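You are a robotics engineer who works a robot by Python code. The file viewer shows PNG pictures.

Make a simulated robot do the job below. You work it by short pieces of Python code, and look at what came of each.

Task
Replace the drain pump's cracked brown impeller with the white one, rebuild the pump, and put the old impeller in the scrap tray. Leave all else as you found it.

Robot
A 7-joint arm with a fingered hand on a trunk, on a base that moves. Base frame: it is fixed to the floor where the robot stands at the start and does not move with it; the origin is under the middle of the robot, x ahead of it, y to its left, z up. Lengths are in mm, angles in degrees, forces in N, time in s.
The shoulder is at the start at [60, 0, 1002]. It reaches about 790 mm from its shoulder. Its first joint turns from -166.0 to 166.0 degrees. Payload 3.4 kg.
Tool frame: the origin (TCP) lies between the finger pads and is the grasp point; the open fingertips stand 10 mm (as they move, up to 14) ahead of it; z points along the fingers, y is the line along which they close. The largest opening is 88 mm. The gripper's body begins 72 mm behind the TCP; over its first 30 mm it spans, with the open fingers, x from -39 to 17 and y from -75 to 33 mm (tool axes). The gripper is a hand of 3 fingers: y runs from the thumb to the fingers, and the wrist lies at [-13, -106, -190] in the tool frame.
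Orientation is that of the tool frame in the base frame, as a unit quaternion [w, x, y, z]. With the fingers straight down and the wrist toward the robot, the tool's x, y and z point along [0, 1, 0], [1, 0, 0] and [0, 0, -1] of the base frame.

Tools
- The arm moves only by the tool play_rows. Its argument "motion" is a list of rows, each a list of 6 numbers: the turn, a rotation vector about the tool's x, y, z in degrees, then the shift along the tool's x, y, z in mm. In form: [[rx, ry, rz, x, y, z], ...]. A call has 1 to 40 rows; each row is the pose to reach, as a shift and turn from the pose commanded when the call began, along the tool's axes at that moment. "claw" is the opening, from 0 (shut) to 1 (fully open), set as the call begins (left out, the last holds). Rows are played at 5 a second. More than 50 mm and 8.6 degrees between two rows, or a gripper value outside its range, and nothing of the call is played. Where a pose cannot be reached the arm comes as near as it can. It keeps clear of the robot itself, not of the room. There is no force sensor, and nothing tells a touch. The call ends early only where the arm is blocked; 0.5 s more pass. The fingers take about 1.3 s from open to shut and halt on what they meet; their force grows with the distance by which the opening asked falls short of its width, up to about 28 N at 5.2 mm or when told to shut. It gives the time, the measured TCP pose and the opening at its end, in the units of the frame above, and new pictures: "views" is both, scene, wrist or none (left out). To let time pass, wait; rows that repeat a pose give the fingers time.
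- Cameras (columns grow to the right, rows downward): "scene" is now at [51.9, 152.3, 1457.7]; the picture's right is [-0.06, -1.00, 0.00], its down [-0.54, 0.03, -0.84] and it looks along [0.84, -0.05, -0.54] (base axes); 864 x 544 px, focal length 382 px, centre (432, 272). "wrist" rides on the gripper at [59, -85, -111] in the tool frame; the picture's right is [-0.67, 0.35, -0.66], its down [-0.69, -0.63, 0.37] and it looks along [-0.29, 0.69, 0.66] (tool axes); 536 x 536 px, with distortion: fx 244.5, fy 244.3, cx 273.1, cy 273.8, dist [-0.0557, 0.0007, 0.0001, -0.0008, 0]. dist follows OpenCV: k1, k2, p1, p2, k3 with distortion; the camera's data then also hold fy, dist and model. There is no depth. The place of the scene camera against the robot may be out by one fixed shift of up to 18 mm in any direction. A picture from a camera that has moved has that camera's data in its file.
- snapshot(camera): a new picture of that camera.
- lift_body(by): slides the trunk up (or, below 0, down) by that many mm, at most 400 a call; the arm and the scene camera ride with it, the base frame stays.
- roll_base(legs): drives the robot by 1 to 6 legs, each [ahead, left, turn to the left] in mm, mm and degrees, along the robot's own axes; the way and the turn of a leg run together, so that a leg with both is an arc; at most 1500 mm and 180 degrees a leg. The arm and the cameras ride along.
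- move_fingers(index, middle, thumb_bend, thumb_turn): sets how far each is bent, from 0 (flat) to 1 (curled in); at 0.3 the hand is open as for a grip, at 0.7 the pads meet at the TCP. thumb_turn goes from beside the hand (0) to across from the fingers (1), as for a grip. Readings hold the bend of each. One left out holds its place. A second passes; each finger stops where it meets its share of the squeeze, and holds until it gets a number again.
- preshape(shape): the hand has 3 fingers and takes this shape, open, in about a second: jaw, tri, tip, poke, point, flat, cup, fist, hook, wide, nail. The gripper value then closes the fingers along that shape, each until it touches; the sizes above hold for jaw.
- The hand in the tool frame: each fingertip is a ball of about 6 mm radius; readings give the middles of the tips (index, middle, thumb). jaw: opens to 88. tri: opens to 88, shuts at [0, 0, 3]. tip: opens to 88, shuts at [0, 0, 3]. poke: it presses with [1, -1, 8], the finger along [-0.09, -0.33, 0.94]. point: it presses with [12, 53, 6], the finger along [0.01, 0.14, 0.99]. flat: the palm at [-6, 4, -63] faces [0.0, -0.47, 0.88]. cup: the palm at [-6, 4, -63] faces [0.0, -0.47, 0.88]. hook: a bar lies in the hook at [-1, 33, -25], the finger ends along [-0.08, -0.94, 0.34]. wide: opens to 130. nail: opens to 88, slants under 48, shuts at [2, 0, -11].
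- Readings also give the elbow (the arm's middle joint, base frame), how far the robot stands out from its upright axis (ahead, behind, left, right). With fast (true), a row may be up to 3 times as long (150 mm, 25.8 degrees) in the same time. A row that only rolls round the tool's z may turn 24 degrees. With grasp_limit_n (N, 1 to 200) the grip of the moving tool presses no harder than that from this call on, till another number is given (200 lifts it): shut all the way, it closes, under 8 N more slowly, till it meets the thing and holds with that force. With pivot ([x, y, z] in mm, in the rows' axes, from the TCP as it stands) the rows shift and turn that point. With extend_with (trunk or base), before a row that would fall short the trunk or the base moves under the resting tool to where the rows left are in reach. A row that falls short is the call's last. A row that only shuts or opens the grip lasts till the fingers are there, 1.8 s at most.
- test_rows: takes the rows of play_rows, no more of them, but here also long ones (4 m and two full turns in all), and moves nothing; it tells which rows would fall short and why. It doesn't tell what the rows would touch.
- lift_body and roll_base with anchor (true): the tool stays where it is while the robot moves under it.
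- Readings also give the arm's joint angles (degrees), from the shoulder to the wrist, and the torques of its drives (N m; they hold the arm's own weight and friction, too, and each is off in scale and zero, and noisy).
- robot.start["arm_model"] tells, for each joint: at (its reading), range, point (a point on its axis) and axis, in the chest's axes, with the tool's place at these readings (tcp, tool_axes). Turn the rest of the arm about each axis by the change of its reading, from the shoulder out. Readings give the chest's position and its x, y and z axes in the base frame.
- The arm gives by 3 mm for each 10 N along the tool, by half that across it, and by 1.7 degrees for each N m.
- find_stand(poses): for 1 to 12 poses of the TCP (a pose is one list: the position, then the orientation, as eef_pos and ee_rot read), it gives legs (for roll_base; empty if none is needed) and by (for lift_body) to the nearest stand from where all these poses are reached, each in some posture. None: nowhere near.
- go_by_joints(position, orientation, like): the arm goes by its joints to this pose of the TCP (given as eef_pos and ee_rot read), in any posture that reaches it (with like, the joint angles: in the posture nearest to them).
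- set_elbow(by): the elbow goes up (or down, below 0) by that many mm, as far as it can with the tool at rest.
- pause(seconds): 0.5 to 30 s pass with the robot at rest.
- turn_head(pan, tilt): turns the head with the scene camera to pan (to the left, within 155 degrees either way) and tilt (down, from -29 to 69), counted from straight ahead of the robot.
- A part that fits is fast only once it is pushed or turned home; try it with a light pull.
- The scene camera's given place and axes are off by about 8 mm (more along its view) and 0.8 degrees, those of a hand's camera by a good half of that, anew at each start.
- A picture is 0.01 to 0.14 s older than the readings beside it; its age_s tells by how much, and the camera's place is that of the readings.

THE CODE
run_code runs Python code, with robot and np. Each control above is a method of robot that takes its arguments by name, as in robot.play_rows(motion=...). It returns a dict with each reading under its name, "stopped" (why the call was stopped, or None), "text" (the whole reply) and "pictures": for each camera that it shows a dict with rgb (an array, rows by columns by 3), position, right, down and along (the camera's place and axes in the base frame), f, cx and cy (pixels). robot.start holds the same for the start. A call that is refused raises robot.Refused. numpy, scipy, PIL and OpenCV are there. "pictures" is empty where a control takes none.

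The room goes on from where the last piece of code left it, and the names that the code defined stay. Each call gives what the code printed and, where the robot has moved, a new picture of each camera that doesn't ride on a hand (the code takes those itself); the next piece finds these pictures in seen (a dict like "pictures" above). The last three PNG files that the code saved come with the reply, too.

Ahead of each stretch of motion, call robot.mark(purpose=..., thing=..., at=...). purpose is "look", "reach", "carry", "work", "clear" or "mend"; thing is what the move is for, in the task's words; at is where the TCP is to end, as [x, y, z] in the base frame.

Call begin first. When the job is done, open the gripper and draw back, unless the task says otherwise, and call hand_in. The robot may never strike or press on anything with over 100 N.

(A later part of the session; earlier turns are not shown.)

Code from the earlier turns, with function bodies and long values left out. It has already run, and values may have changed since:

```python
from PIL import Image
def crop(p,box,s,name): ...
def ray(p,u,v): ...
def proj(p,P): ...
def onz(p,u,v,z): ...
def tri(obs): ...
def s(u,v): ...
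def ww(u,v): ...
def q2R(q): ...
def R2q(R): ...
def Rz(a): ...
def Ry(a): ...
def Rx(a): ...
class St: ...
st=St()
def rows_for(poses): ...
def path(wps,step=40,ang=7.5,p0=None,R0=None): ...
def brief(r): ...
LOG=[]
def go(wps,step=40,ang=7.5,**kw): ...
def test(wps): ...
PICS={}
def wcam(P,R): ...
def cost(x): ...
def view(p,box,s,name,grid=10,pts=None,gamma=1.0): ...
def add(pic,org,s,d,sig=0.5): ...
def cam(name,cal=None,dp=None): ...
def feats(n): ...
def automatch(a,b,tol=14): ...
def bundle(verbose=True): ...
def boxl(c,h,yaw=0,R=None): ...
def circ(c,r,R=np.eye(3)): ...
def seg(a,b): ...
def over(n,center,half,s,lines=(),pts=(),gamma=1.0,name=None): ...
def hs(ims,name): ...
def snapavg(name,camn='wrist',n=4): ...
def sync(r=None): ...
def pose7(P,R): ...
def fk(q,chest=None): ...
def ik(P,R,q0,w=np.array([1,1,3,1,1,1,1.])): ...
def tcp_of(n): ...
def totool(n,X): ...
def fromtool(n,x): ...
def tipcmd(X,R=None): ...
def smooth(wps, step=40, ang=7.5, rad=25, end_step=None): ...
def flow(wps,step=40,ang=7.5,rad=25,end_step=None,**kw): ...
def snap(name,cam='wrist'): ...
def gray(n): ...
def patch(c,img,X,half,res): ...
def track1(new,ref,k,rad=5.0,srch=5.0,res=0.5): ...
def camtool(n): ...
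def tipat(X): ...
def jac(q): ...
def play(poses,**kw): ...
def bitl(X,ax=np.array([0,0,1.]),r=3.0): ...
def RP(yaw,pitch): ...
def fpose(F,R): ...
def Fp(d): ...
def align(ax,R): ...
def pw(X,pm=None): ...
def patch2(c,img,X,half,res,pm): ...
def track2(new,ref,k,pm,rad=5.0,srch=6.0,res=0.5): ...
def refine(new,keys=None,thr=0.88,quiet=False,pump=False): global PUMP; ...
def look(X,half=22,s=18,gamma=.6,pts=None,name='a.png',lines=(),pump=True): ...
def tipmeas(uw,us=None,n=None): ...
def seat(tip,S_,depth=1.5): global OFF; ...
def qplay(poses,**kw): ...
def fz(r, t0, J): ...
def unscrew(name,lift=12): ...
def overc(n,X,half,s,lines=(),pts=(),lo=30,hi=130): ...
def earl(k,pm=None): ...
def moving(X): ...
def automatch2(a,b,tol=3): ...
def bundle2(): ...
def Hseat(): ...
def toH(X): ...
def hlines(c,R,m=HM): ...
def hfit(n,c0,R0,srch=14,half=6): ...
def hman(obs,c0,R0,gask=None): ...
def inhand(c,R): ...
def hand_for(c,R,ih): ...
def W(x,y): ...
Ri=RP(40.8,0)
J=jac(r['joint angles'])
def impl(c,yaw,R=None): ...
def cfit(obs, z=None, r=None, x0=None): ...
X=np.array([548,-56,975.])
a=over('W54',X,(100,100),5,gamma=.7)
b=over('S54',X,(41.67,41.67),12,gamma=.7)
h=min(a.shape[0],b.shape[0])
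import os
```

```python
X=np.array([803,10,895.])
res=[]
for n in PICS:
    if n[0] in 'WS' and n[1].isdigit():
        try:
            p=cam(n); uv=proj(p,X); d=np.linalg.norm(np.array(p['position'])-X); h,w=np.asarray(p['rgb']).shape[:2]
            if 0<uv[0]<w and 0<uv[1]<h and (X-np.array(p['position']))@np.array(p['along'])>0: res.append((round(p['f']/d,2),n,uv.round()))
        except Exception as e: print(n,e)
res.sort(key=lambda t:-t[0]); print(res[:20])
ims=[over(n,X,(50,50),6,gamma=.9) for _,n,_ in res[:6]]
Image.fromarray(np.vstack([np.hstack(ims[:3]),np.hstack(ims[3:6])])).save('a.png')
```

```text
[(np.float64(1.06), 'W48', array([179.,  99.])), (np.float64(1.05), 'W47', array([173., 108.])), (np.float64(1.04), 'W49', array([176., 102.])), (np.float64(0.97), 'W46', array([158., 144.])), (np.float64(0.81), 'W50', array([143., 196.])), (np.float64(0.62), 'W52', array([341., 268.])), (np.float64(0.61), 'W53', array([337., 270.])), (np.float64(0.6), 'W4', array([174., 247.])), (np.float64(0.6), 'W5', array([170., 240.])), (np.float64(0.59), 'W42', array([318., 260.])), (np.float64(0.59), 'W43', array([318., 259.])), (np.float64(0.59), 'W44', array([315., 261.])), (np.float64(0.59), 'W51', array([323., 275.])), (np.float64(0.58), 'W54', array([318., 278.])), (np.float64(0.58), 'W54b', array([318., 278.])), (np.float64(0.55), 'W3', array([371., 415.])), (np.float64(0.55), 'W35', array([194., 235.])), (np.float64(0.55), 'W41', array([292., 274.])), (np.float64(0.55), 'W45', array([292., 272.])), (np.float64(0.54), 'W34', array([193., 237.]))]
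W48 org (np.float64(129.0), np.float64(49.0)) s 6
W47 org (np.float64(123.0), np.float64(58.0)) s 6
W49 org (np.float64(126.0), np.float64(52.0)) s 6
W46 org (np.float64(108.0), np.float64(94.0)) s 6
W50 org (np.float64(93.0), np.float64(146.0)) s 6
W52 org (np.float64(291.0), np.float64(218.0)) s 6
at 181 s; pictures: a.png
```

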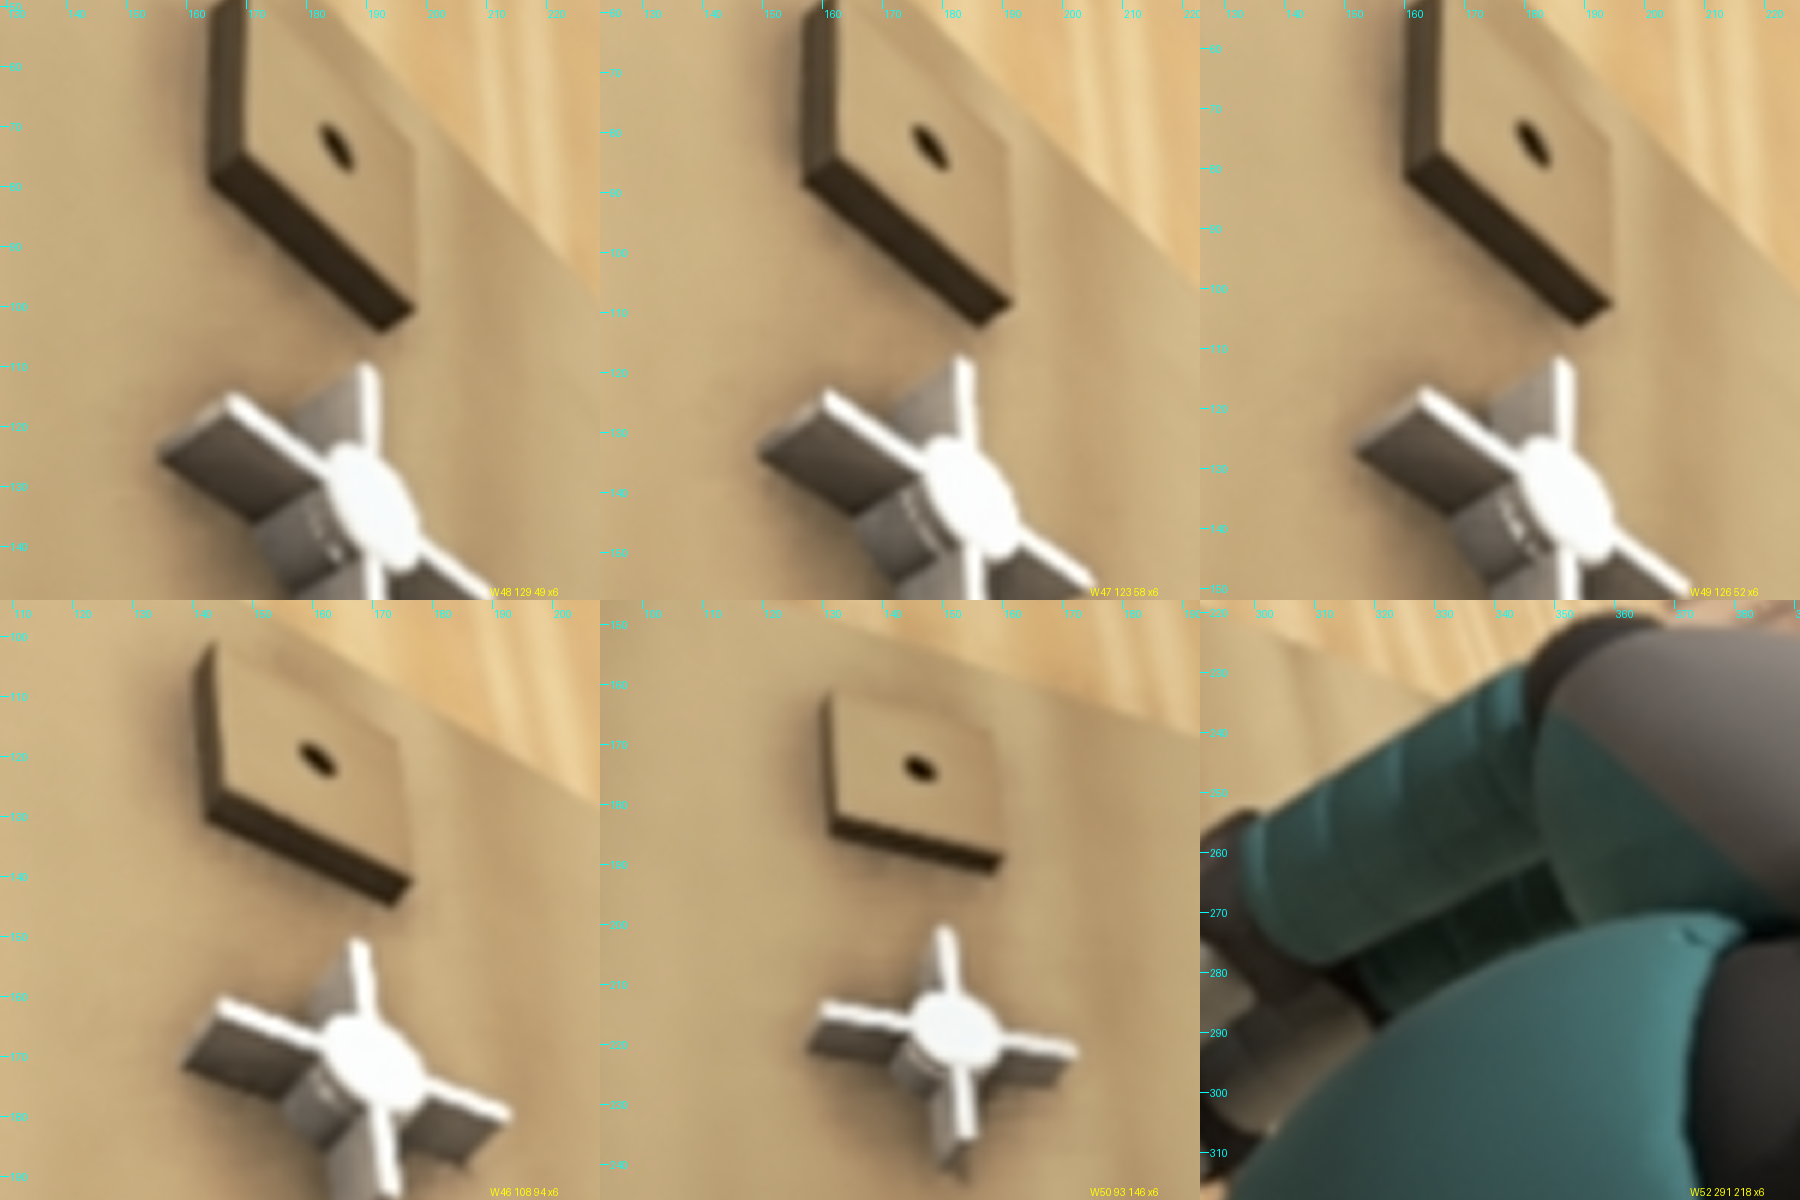

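```python
for p,r in LOG[-12:]:
    print(np.round(p,2), r['clock'], r['eef_pos'], r['joint torques'], r['fingertips'], r['width'])
X=np.array([548,-56,960.])
a=over('W52',X,(62.5,62.5),8,gamma=.6); b=over('W53',X,(62.5,62.5),8,gamma=.6)
hs([a,b],'a.png')
a=over('S52',X,(31.25,31.25),16,gamma=.6); b=over('S53',X,(31.25,31.25),16,gamma=.6)
hs([a,b],'b.png')
print(J)
```

```text
[ 545.66  -54.85 1003.7 ] 150.6 [548.2, -56.2, 1001.5] [0.16, -4.39, -0.46, -5.22, 0.35, 0.0, 0.16] [[6.6, 34.2, 3.5], [-9.3, 28.1, 2.7], [-0.1, -27.3, 0.4]] 44.6
[ 545.66  -54.85 1055.7 ] 152.7 [547.1, -55.6, 1054.6] [-0.09, -3.44, -0.85, -5.56, 0.51, -0.14, 0.09] [[6.6, 34.2, 3.5], [-9.3, 28.1, 2.7], [-0.1, -27.3, 0.4]] 44.6
[ 793.32 -158.08  952.16] 157.1 [795.3, -157.8, 953.9] [0.16, -13.06, 1.88, -5.04, 0.51, -0.42, 0.05] [[6.0, 32.4, 3.2], [-9.3, 29.2, 3.3], [0.6, -23.2, 0.9]] 41.8
[ 791.3  -158.57  942.1 ] 158.5 [793.8, -159.0, 943.2] [0.2, -11.74, 2.04, -4.79, 0.26, -0.58, 0.06] [[6.0, 32.4, 3.2], [-9.3, 29.2, 3.3], [1.0, -23.8, 1.2]] 42.3
[ 791.8  -160.07  933.1 ] 159.6 [794.3, -159.7, 939.7] [0.97, -7.18, -0.94, -1.67, -0.17, 0.09, 0.1] [[6.0, 32.4, 3.2], [-8.4, 30.5, 3.8], [-0.4, -23.9, 1.1]] 42.7
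[ 791.8  -160.07  943.1 ] 161.7 [793.3, -161.3, 943.9] [0.24, -11.17, 1.62, -4.29, 0.19, -0.31, 0.09] [[5.8, 50.4, 2.3], [-9.6, 49.9, 2.8], [0.3, -50.2, 1.3]] 79.8
[ 791.8  -160.07 1018.1 ] 167.4 [793.5, -159.4, 1020.1] [-0.34, -11.48, 0.84, -4.78, 0.43, -0.14, 0.14] [[5.8, 50.4, 2.3], [-9.6, 49.9, 2.8], [0.3, -50.2, 1.3]] 79.2
[ 546.95  -55.92 1000.  ] 173.8 [549.6, -56.3, 1000.3] [0.08, -3.62, -0.46, -4.29, 0.31, 0.05, 0.11] [[5.3, 26.7, 3.2], [-9.1, 27.9, 3.7], [-0.6, -28.2, 2.4]] 43.1
[547.26 -53.11 967.  ] 175.3 [549.6, -54.2, 967.5] [-0.11, -3.94, 0.29, -3.45, 0.37, 0.01, 0.07] [[5.3, 26.7, 3.2], [-9.1, 27.9, 3.7], [-0.6, -28.2, 2.4]] 43.1
[547.26 -53.11 967.  ] 177.2 [550.0, -53.8, 967.0] [0.22, -3.9, -0.13, -3.42, 0.2, 0.18, 0.05] [[4.7, 11.2, 4.0], [-9.6, 12.4, 2.6], [-0.4, -14.0, 1.9]] 13.2
[547.26 -53.11 973.  ] 178.5 [549.5, -53.6, 972.7] [-0.26, -4.85, 0.19, -4.2, 0.21, 0.24, 0.12] [[5.4, 9.8, 2.8], [-9.0, 10.5, 3.3], [1.8, -13.6, 1.7]] 12.0
[ 547.26  -53.11 1012.  ] 180.6 [548.5, -54.9, 1012.0] [-0.01, -3.92, -0.26, -5.02, 0.33, 0.02, 0.15] [[6.6, 10.4, 2.4], [-7.7, 10.4, 2.7], [1.8, -13.6, 1.7]] 11.7
W52 org (np.float64(191.5), np.float64(270.5)) s 8
W53 org (np.float64(185.5), np.float64(272.5)) s 8
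S52 org (np.float64(374.75), np.float64(283.75)) s 16
S53 org (np.float64(374.75), np.float64(283.75)) s 16
[[ 0.08 -0.11 -0.07 -0.4   0.05 -0.15 -0.01]
 [-0.37  0.08  0.38  0.02  0.08  0.16  0.03]
 [-0.   -0.26  0.03 -0.31  0.05  0.01  0.01]
 [-0.    0.56  0.09 -0.    0.69  0.61  0.46]
 [ 0.    0.83 -0.06  1.    0.05  0.52  0.4 ]
 [-1.   -0.    0.99  0.06 -0.73  0.6  -0.8 ]]
at 181 s; pictures: a.png, b.png
```

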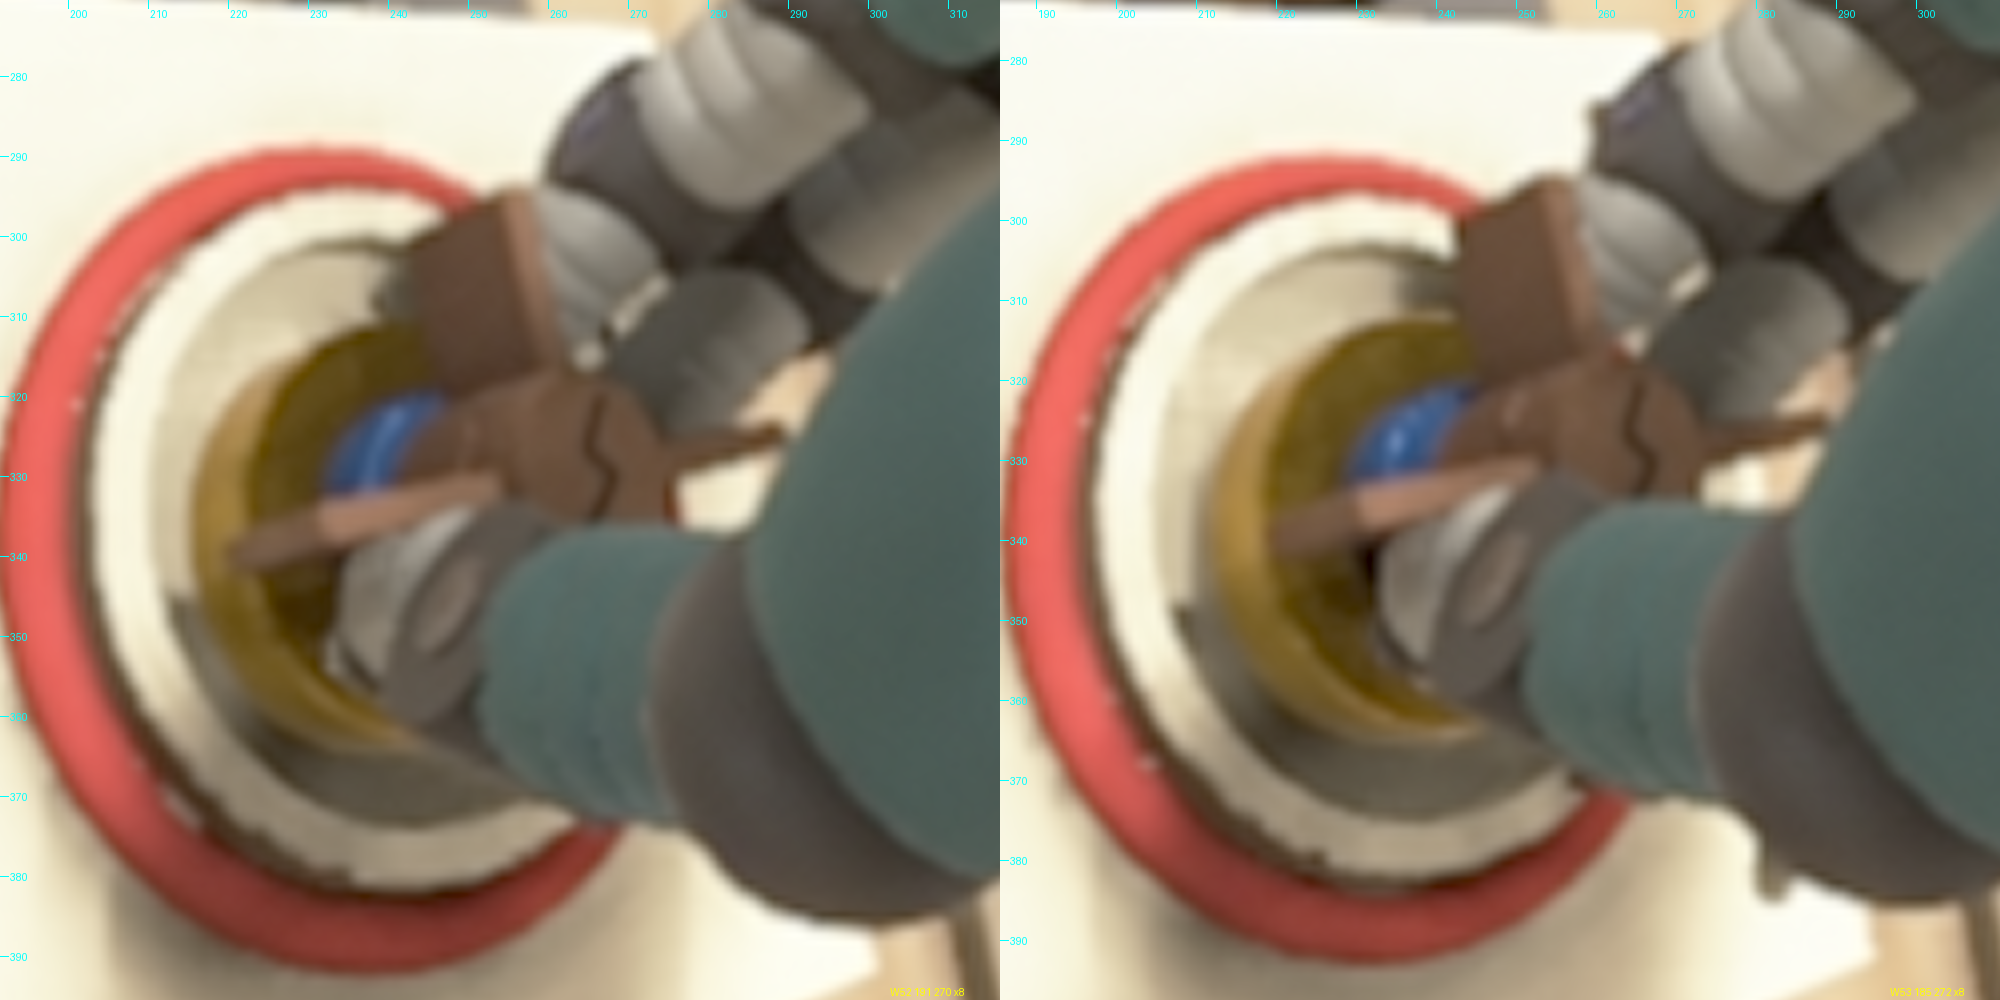

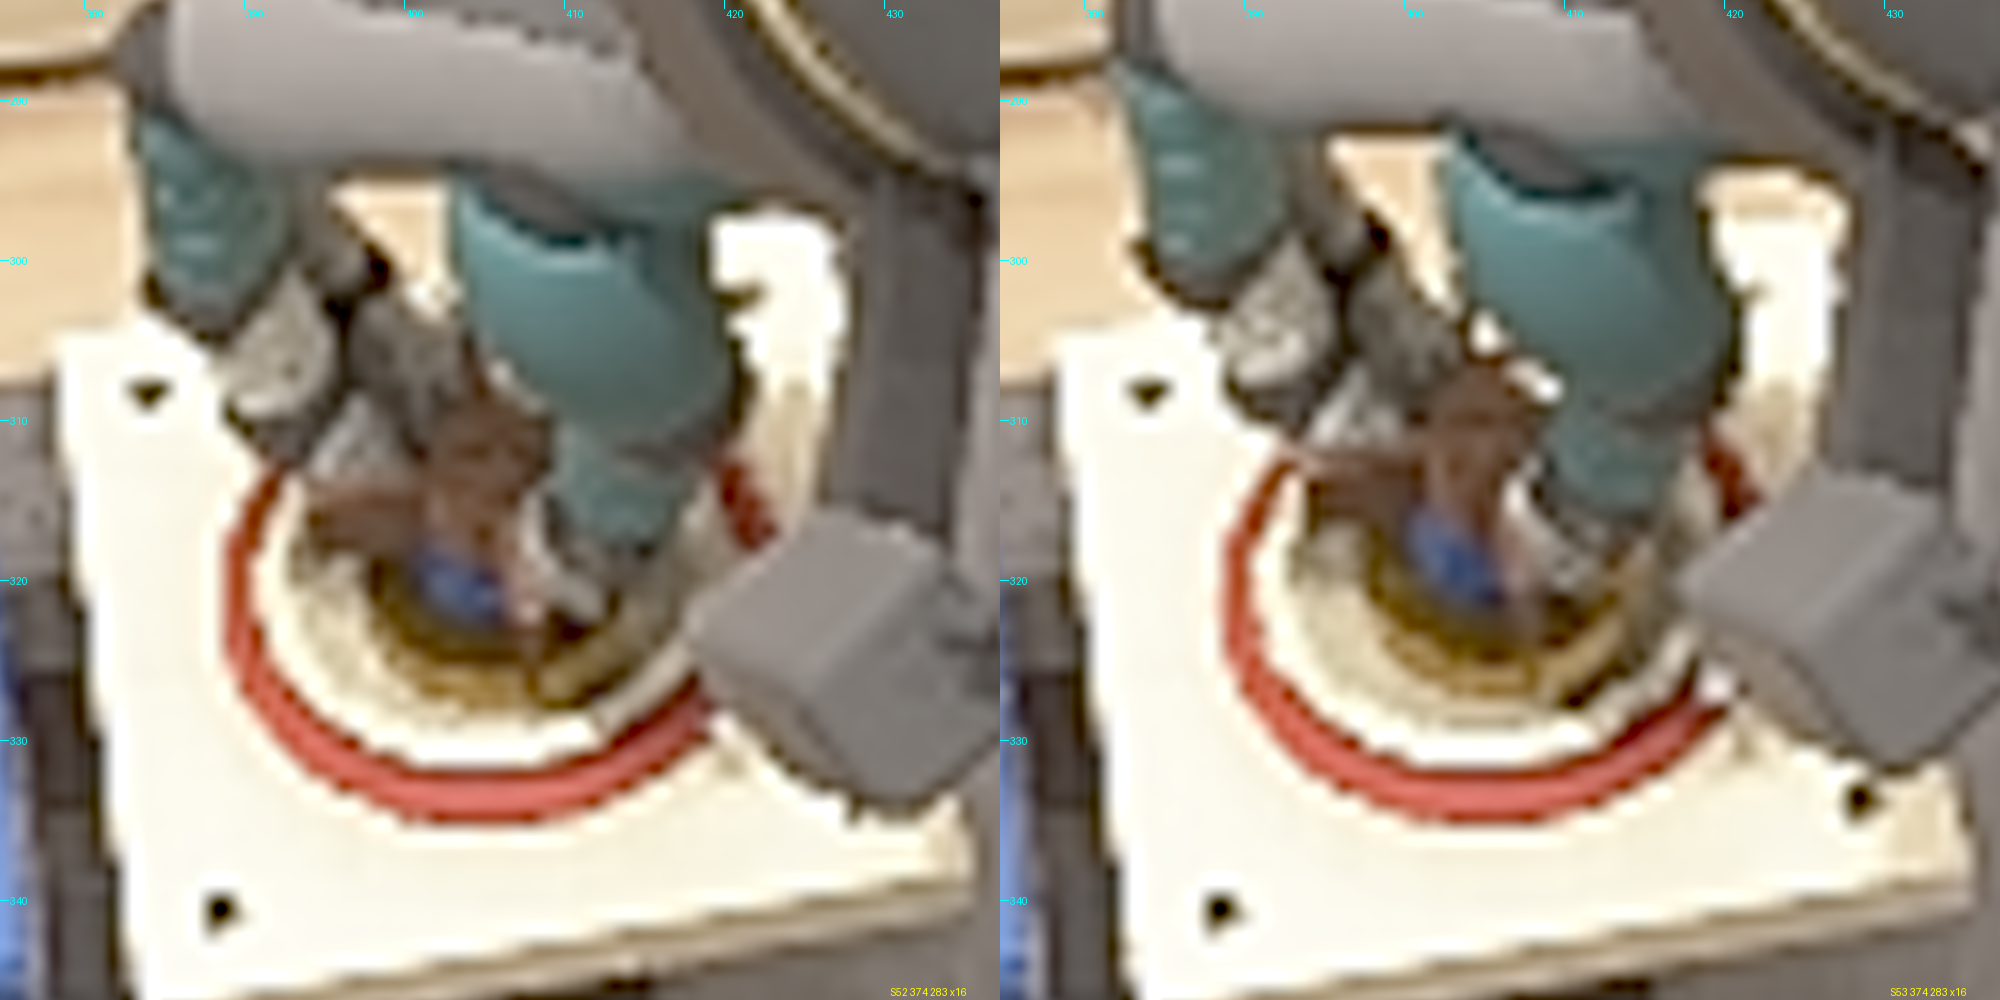

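```python
robot.mark(purpose='mend',thing='rotor that came out with the old impeller',at=[546.5,-52.3,967])
r=play([(np.array([546.7,-52.2,1010.5]),Ri)]+[(np.array([546.5,-51.9,z]),Ri) for z in (1008,1005.5,1003,1000)])
t0=np.array([0.08,-3.62,-0.46,-4.29,0.31,0.05,0.11]); J=jac(r['joint angles'])
f=fz(r,t0,J); print('fz',f,r['eef_pos'])
if f<4:
    r=play([(np.array([546.5,-52.0,z]),Ri) for z in (995,990,985,981,978,975)])
    t1=np.array([-0.05,-3.87,0.1,-3.65,0.36,0.02,0.08]); J=jac(r['joint angles'])
    print('fz',fz(r,t1,J),r['eef_pos'])
look([548,-56,960.],62.5,8,name=None)
X=np.array([548,-56,960.])
hs([over('W55',X,(62.5,62.5),8,gamma=.6),over('S55',X,(31.25,31.25),16,gamma=.6)],'a.png')
```

```text
t 182.0 pos [548.9, -51.7, 1000.9] err [2.4 0.2 0.9] rot err [ 0.01 -0.26  0.17] w 11.7 stopped None
   tq [-0.4, -3.52, -0.15, -4.2, 0.47, -0.1, 0.07]
fz 0.27445295284495463 [548.9, -51.7, 1000.9]
t 183.8 pos [551.5, -54.2, 987.0] err [ 5.  -2.2 12. ] rot err [-0.02 -0.87 -0.09] w 14.1 stopped None
   tq [-1.48, 4.89, -0.09, 8.69, -1.96, 1.24, -0.06]
fz 36.5027595415818 [551.5, -54.2, 987.0]
S55 n 10 med err 0.34
PUMP [-2.26  0.95 -0.95]
W55 n 12 med err 0.2
tool by cam [550.62 -52.57 987.39] cmd [546.5 -52.  975. ] diff [ 4.12 -0.57 12.39]
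W55 org (np.float64(167.5), np.float64(277.5)) s 8
S55 org (np.float64(342.5), np.float64(252.5)) s 8
torques [-1.48, 4.89, -0.09, 8.69, -1.96, 1.24, -0.06] tips [[5.0, 10.3, 3.3], [-8.4, 13.0, 2.7], [-0.4, -11.0, 0.9]]
W55 org (np.float64(167.5), np.float64(277.5)) s 8
S55 org (np.float64(373.75), np.float64(283.75)) s 16
at 184 s; pictures: scene, a.png
```

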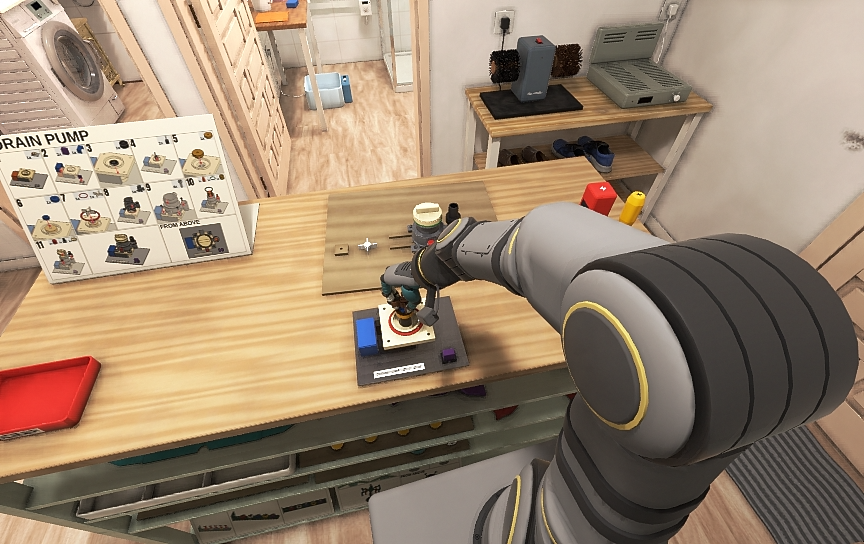

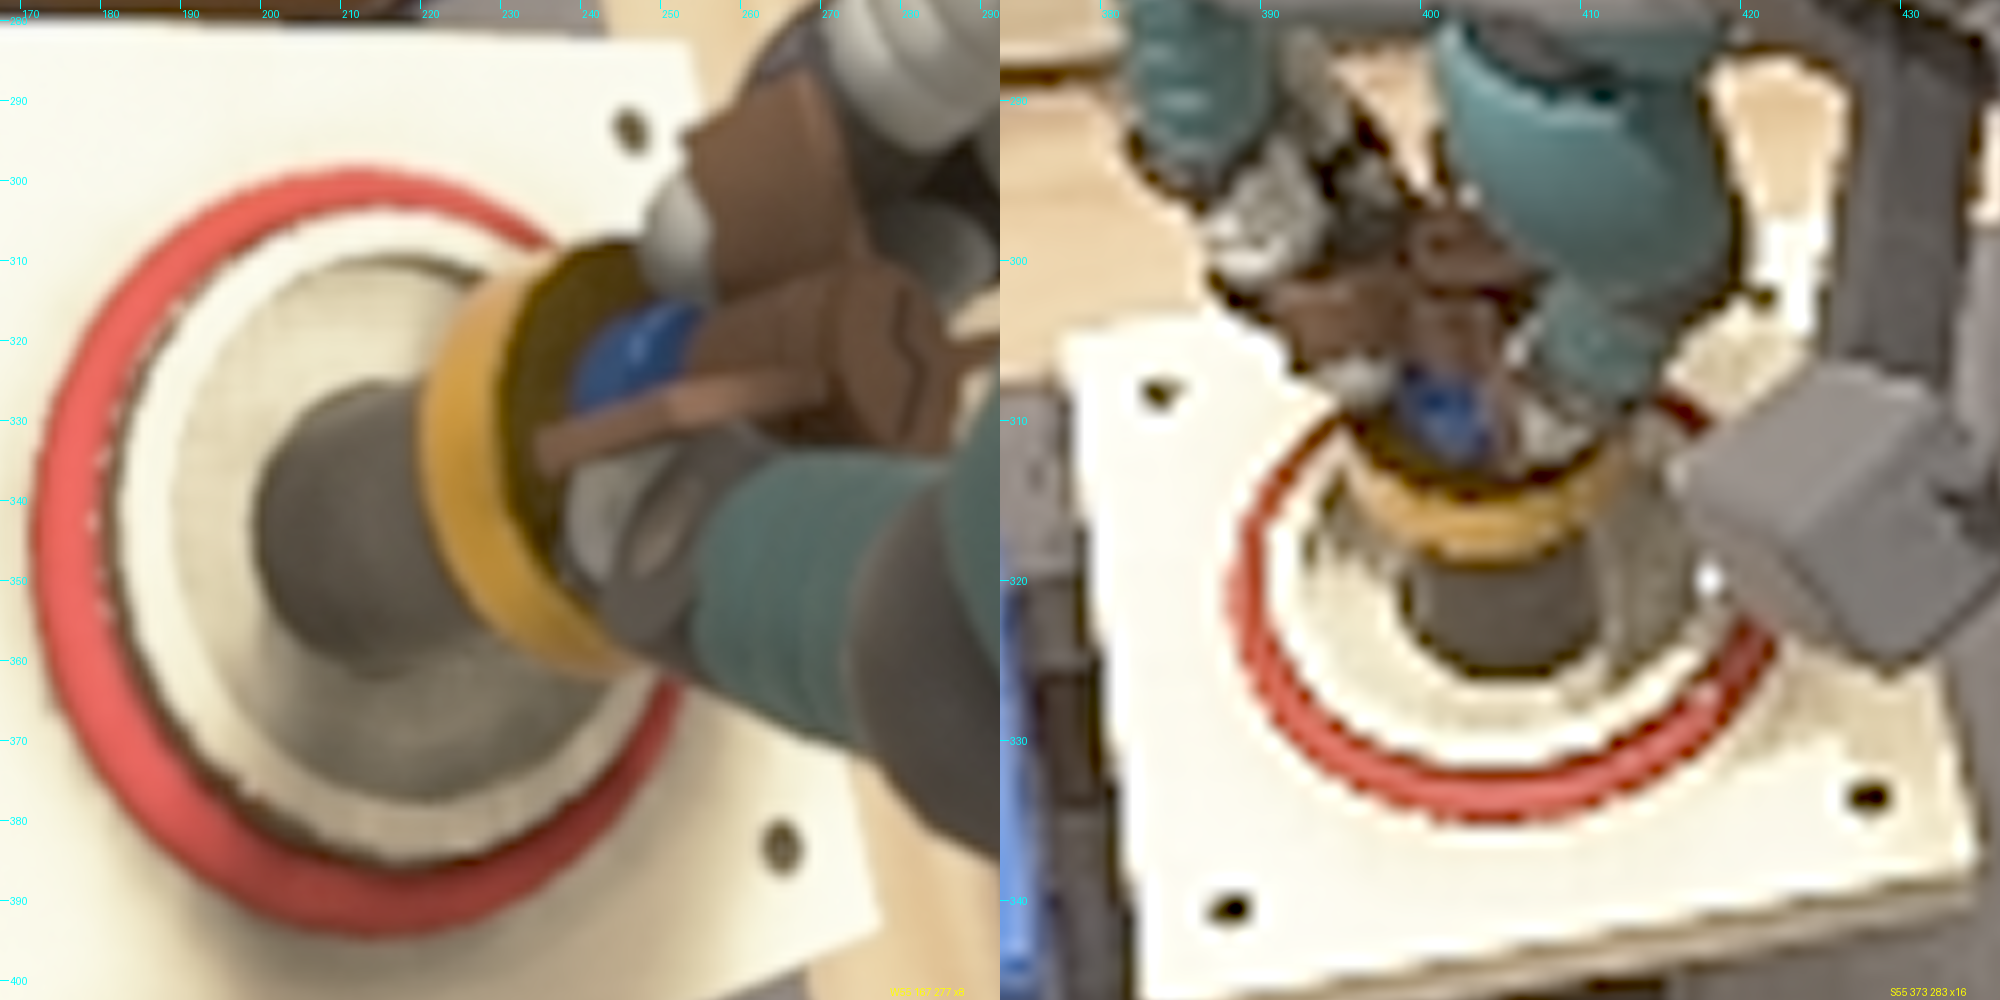

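```python
robot.mark(purpose='mend',thing='rotor stuck in the mouth of its well',at=[546.5,-52.0,987])
r=play([(np.array([546.5,-52.0,z]),Ri) for z in (979,983,987)])
print('fz',fz(r,t0,J),r['eef_pos'])
look([548,-56,965.],62.5,8,name=None)
X=np.array([548,-56,965.])
hs([over('W56',X,(62.5,62.5),8,gamma=.6),over('S56',X,(31.25,31.25),16,gamma=.6)],'a.png')
```

```text
t 184.7 pos [549.1, -52.2, 988.4] err [ 2.6 -0.2  1.4] rot err [ 0.07 -0.41 -0.09] w 12.3 stopped None
   tq [-0.38, -2.72, -0.03, -1.54, 0.01, 0.47, 0.05]
fz 7.1517383602743845 [549.1, -52.2, 988.4]
S56 n 10 med err 0.24
PUMP [-2.12  0.97 -0.96]
W56 n 12 med err 0.24
tool by cam [548.19 -51.71 988.69] cmd [546.5 -52.  987. ] diff [1.69 0.29 1.69]
W56 org (np.float64(174.5), np.float64(276.5)) s 8
S56 org (np.float64(342.5), np.float64(250.5)) s 8
torques [-0.38, -2.72, -0.03, -1.54, 0.01, 0.47, 0.05] tips [[4.6, 10.3, 2.6], [-8.4, 11.5, 2.7], [0.5, -12.2, 1.6]]
W56 org (np.float64(174.5), np.float64(276.5)) s 8
S56 org (np.float64(373.75), np.float64(281.75)) s 16
at 185 s; pictures: scene, a.png
```

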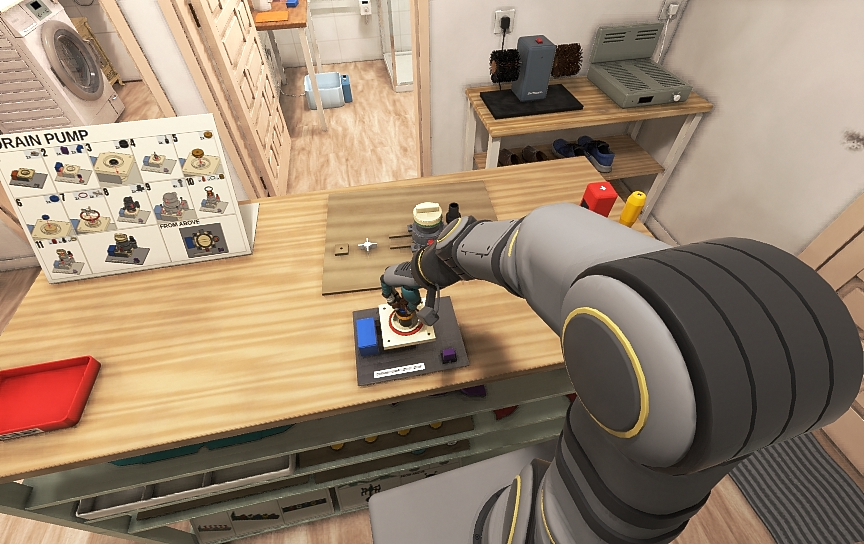

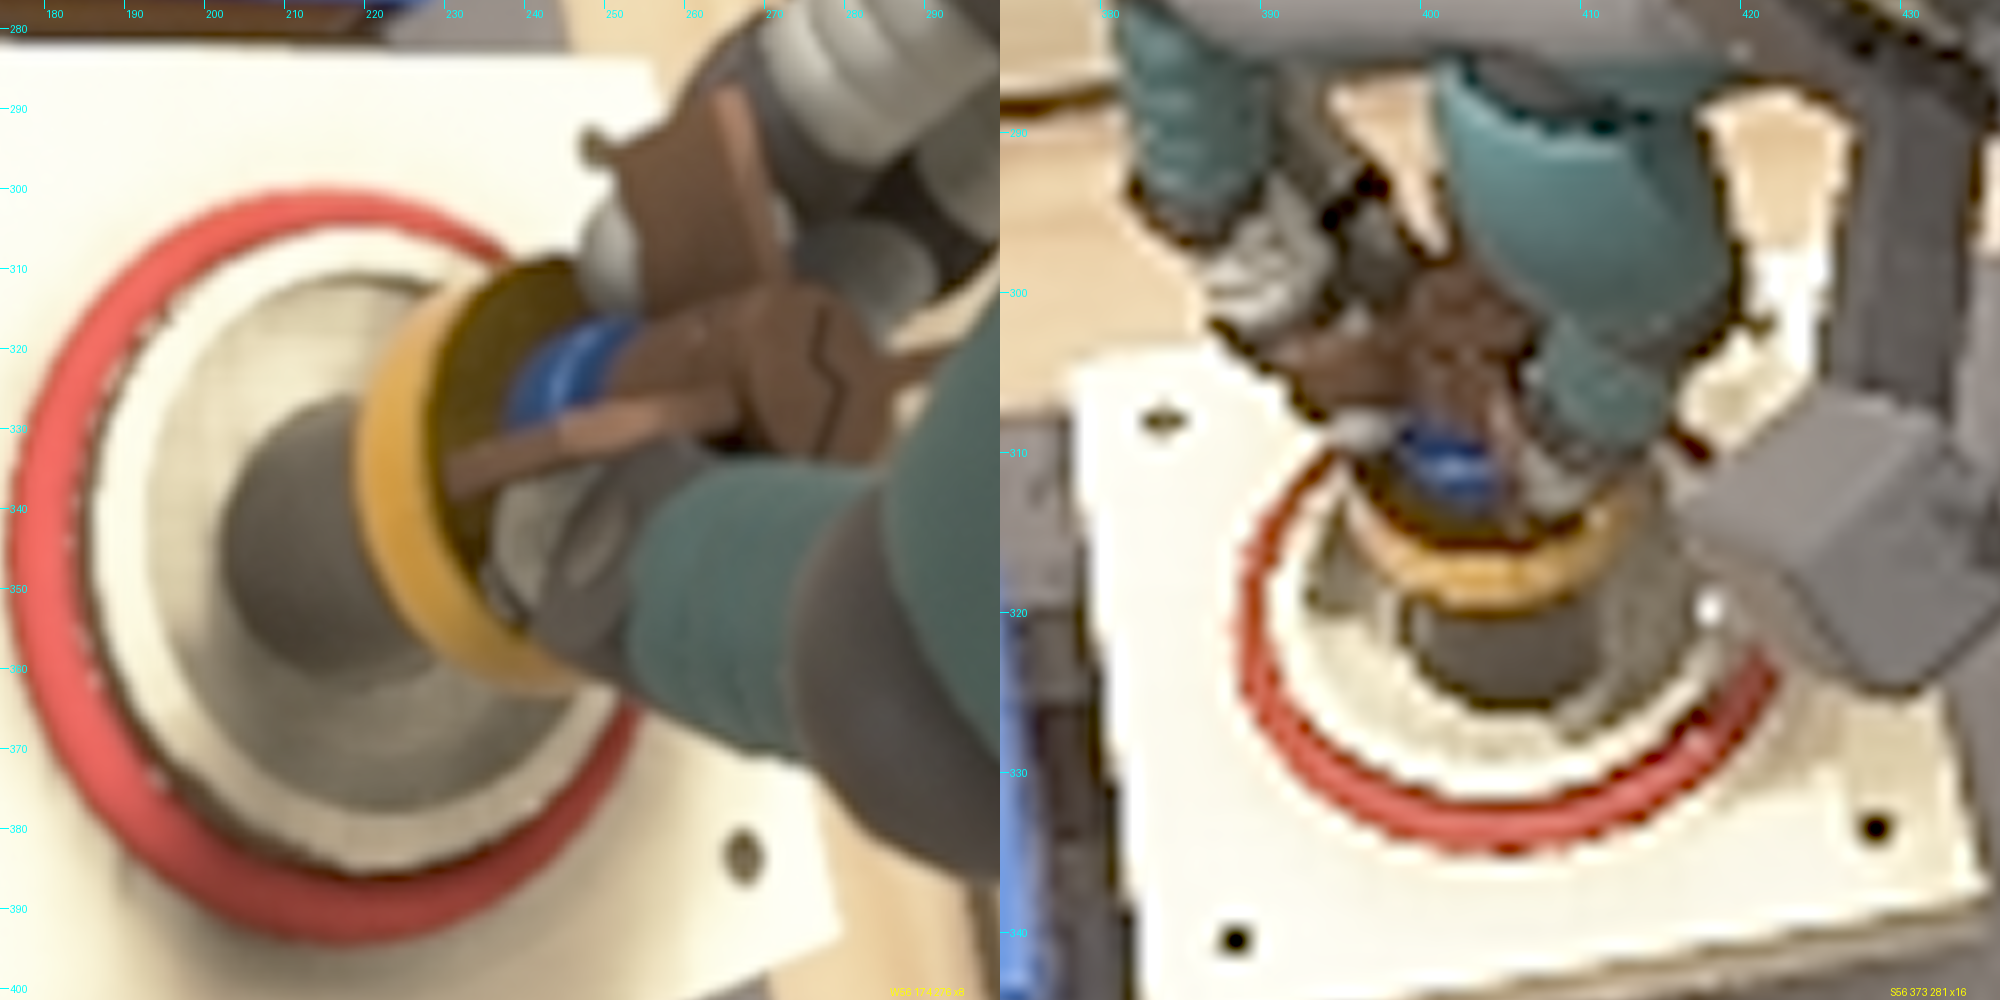

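```python
over('W56',(245,330),(55,50),14,gamma=.55,name='a.png')
over('S56',(404,312),(22,20),34,gamma=.7,name='b.png')
over('W54',(232,335),(55,50),14,gamma=.55,name='c.png')
```

```text
W56 org (np.int64(190), np.int64(280)) s 14
S56 org (np.int64(382), np.int64(292)) s 34
W54 org (np.int64(177), np.int64(285)) s 14
at 185 s; pictures: a.png, b.png, c.png
```

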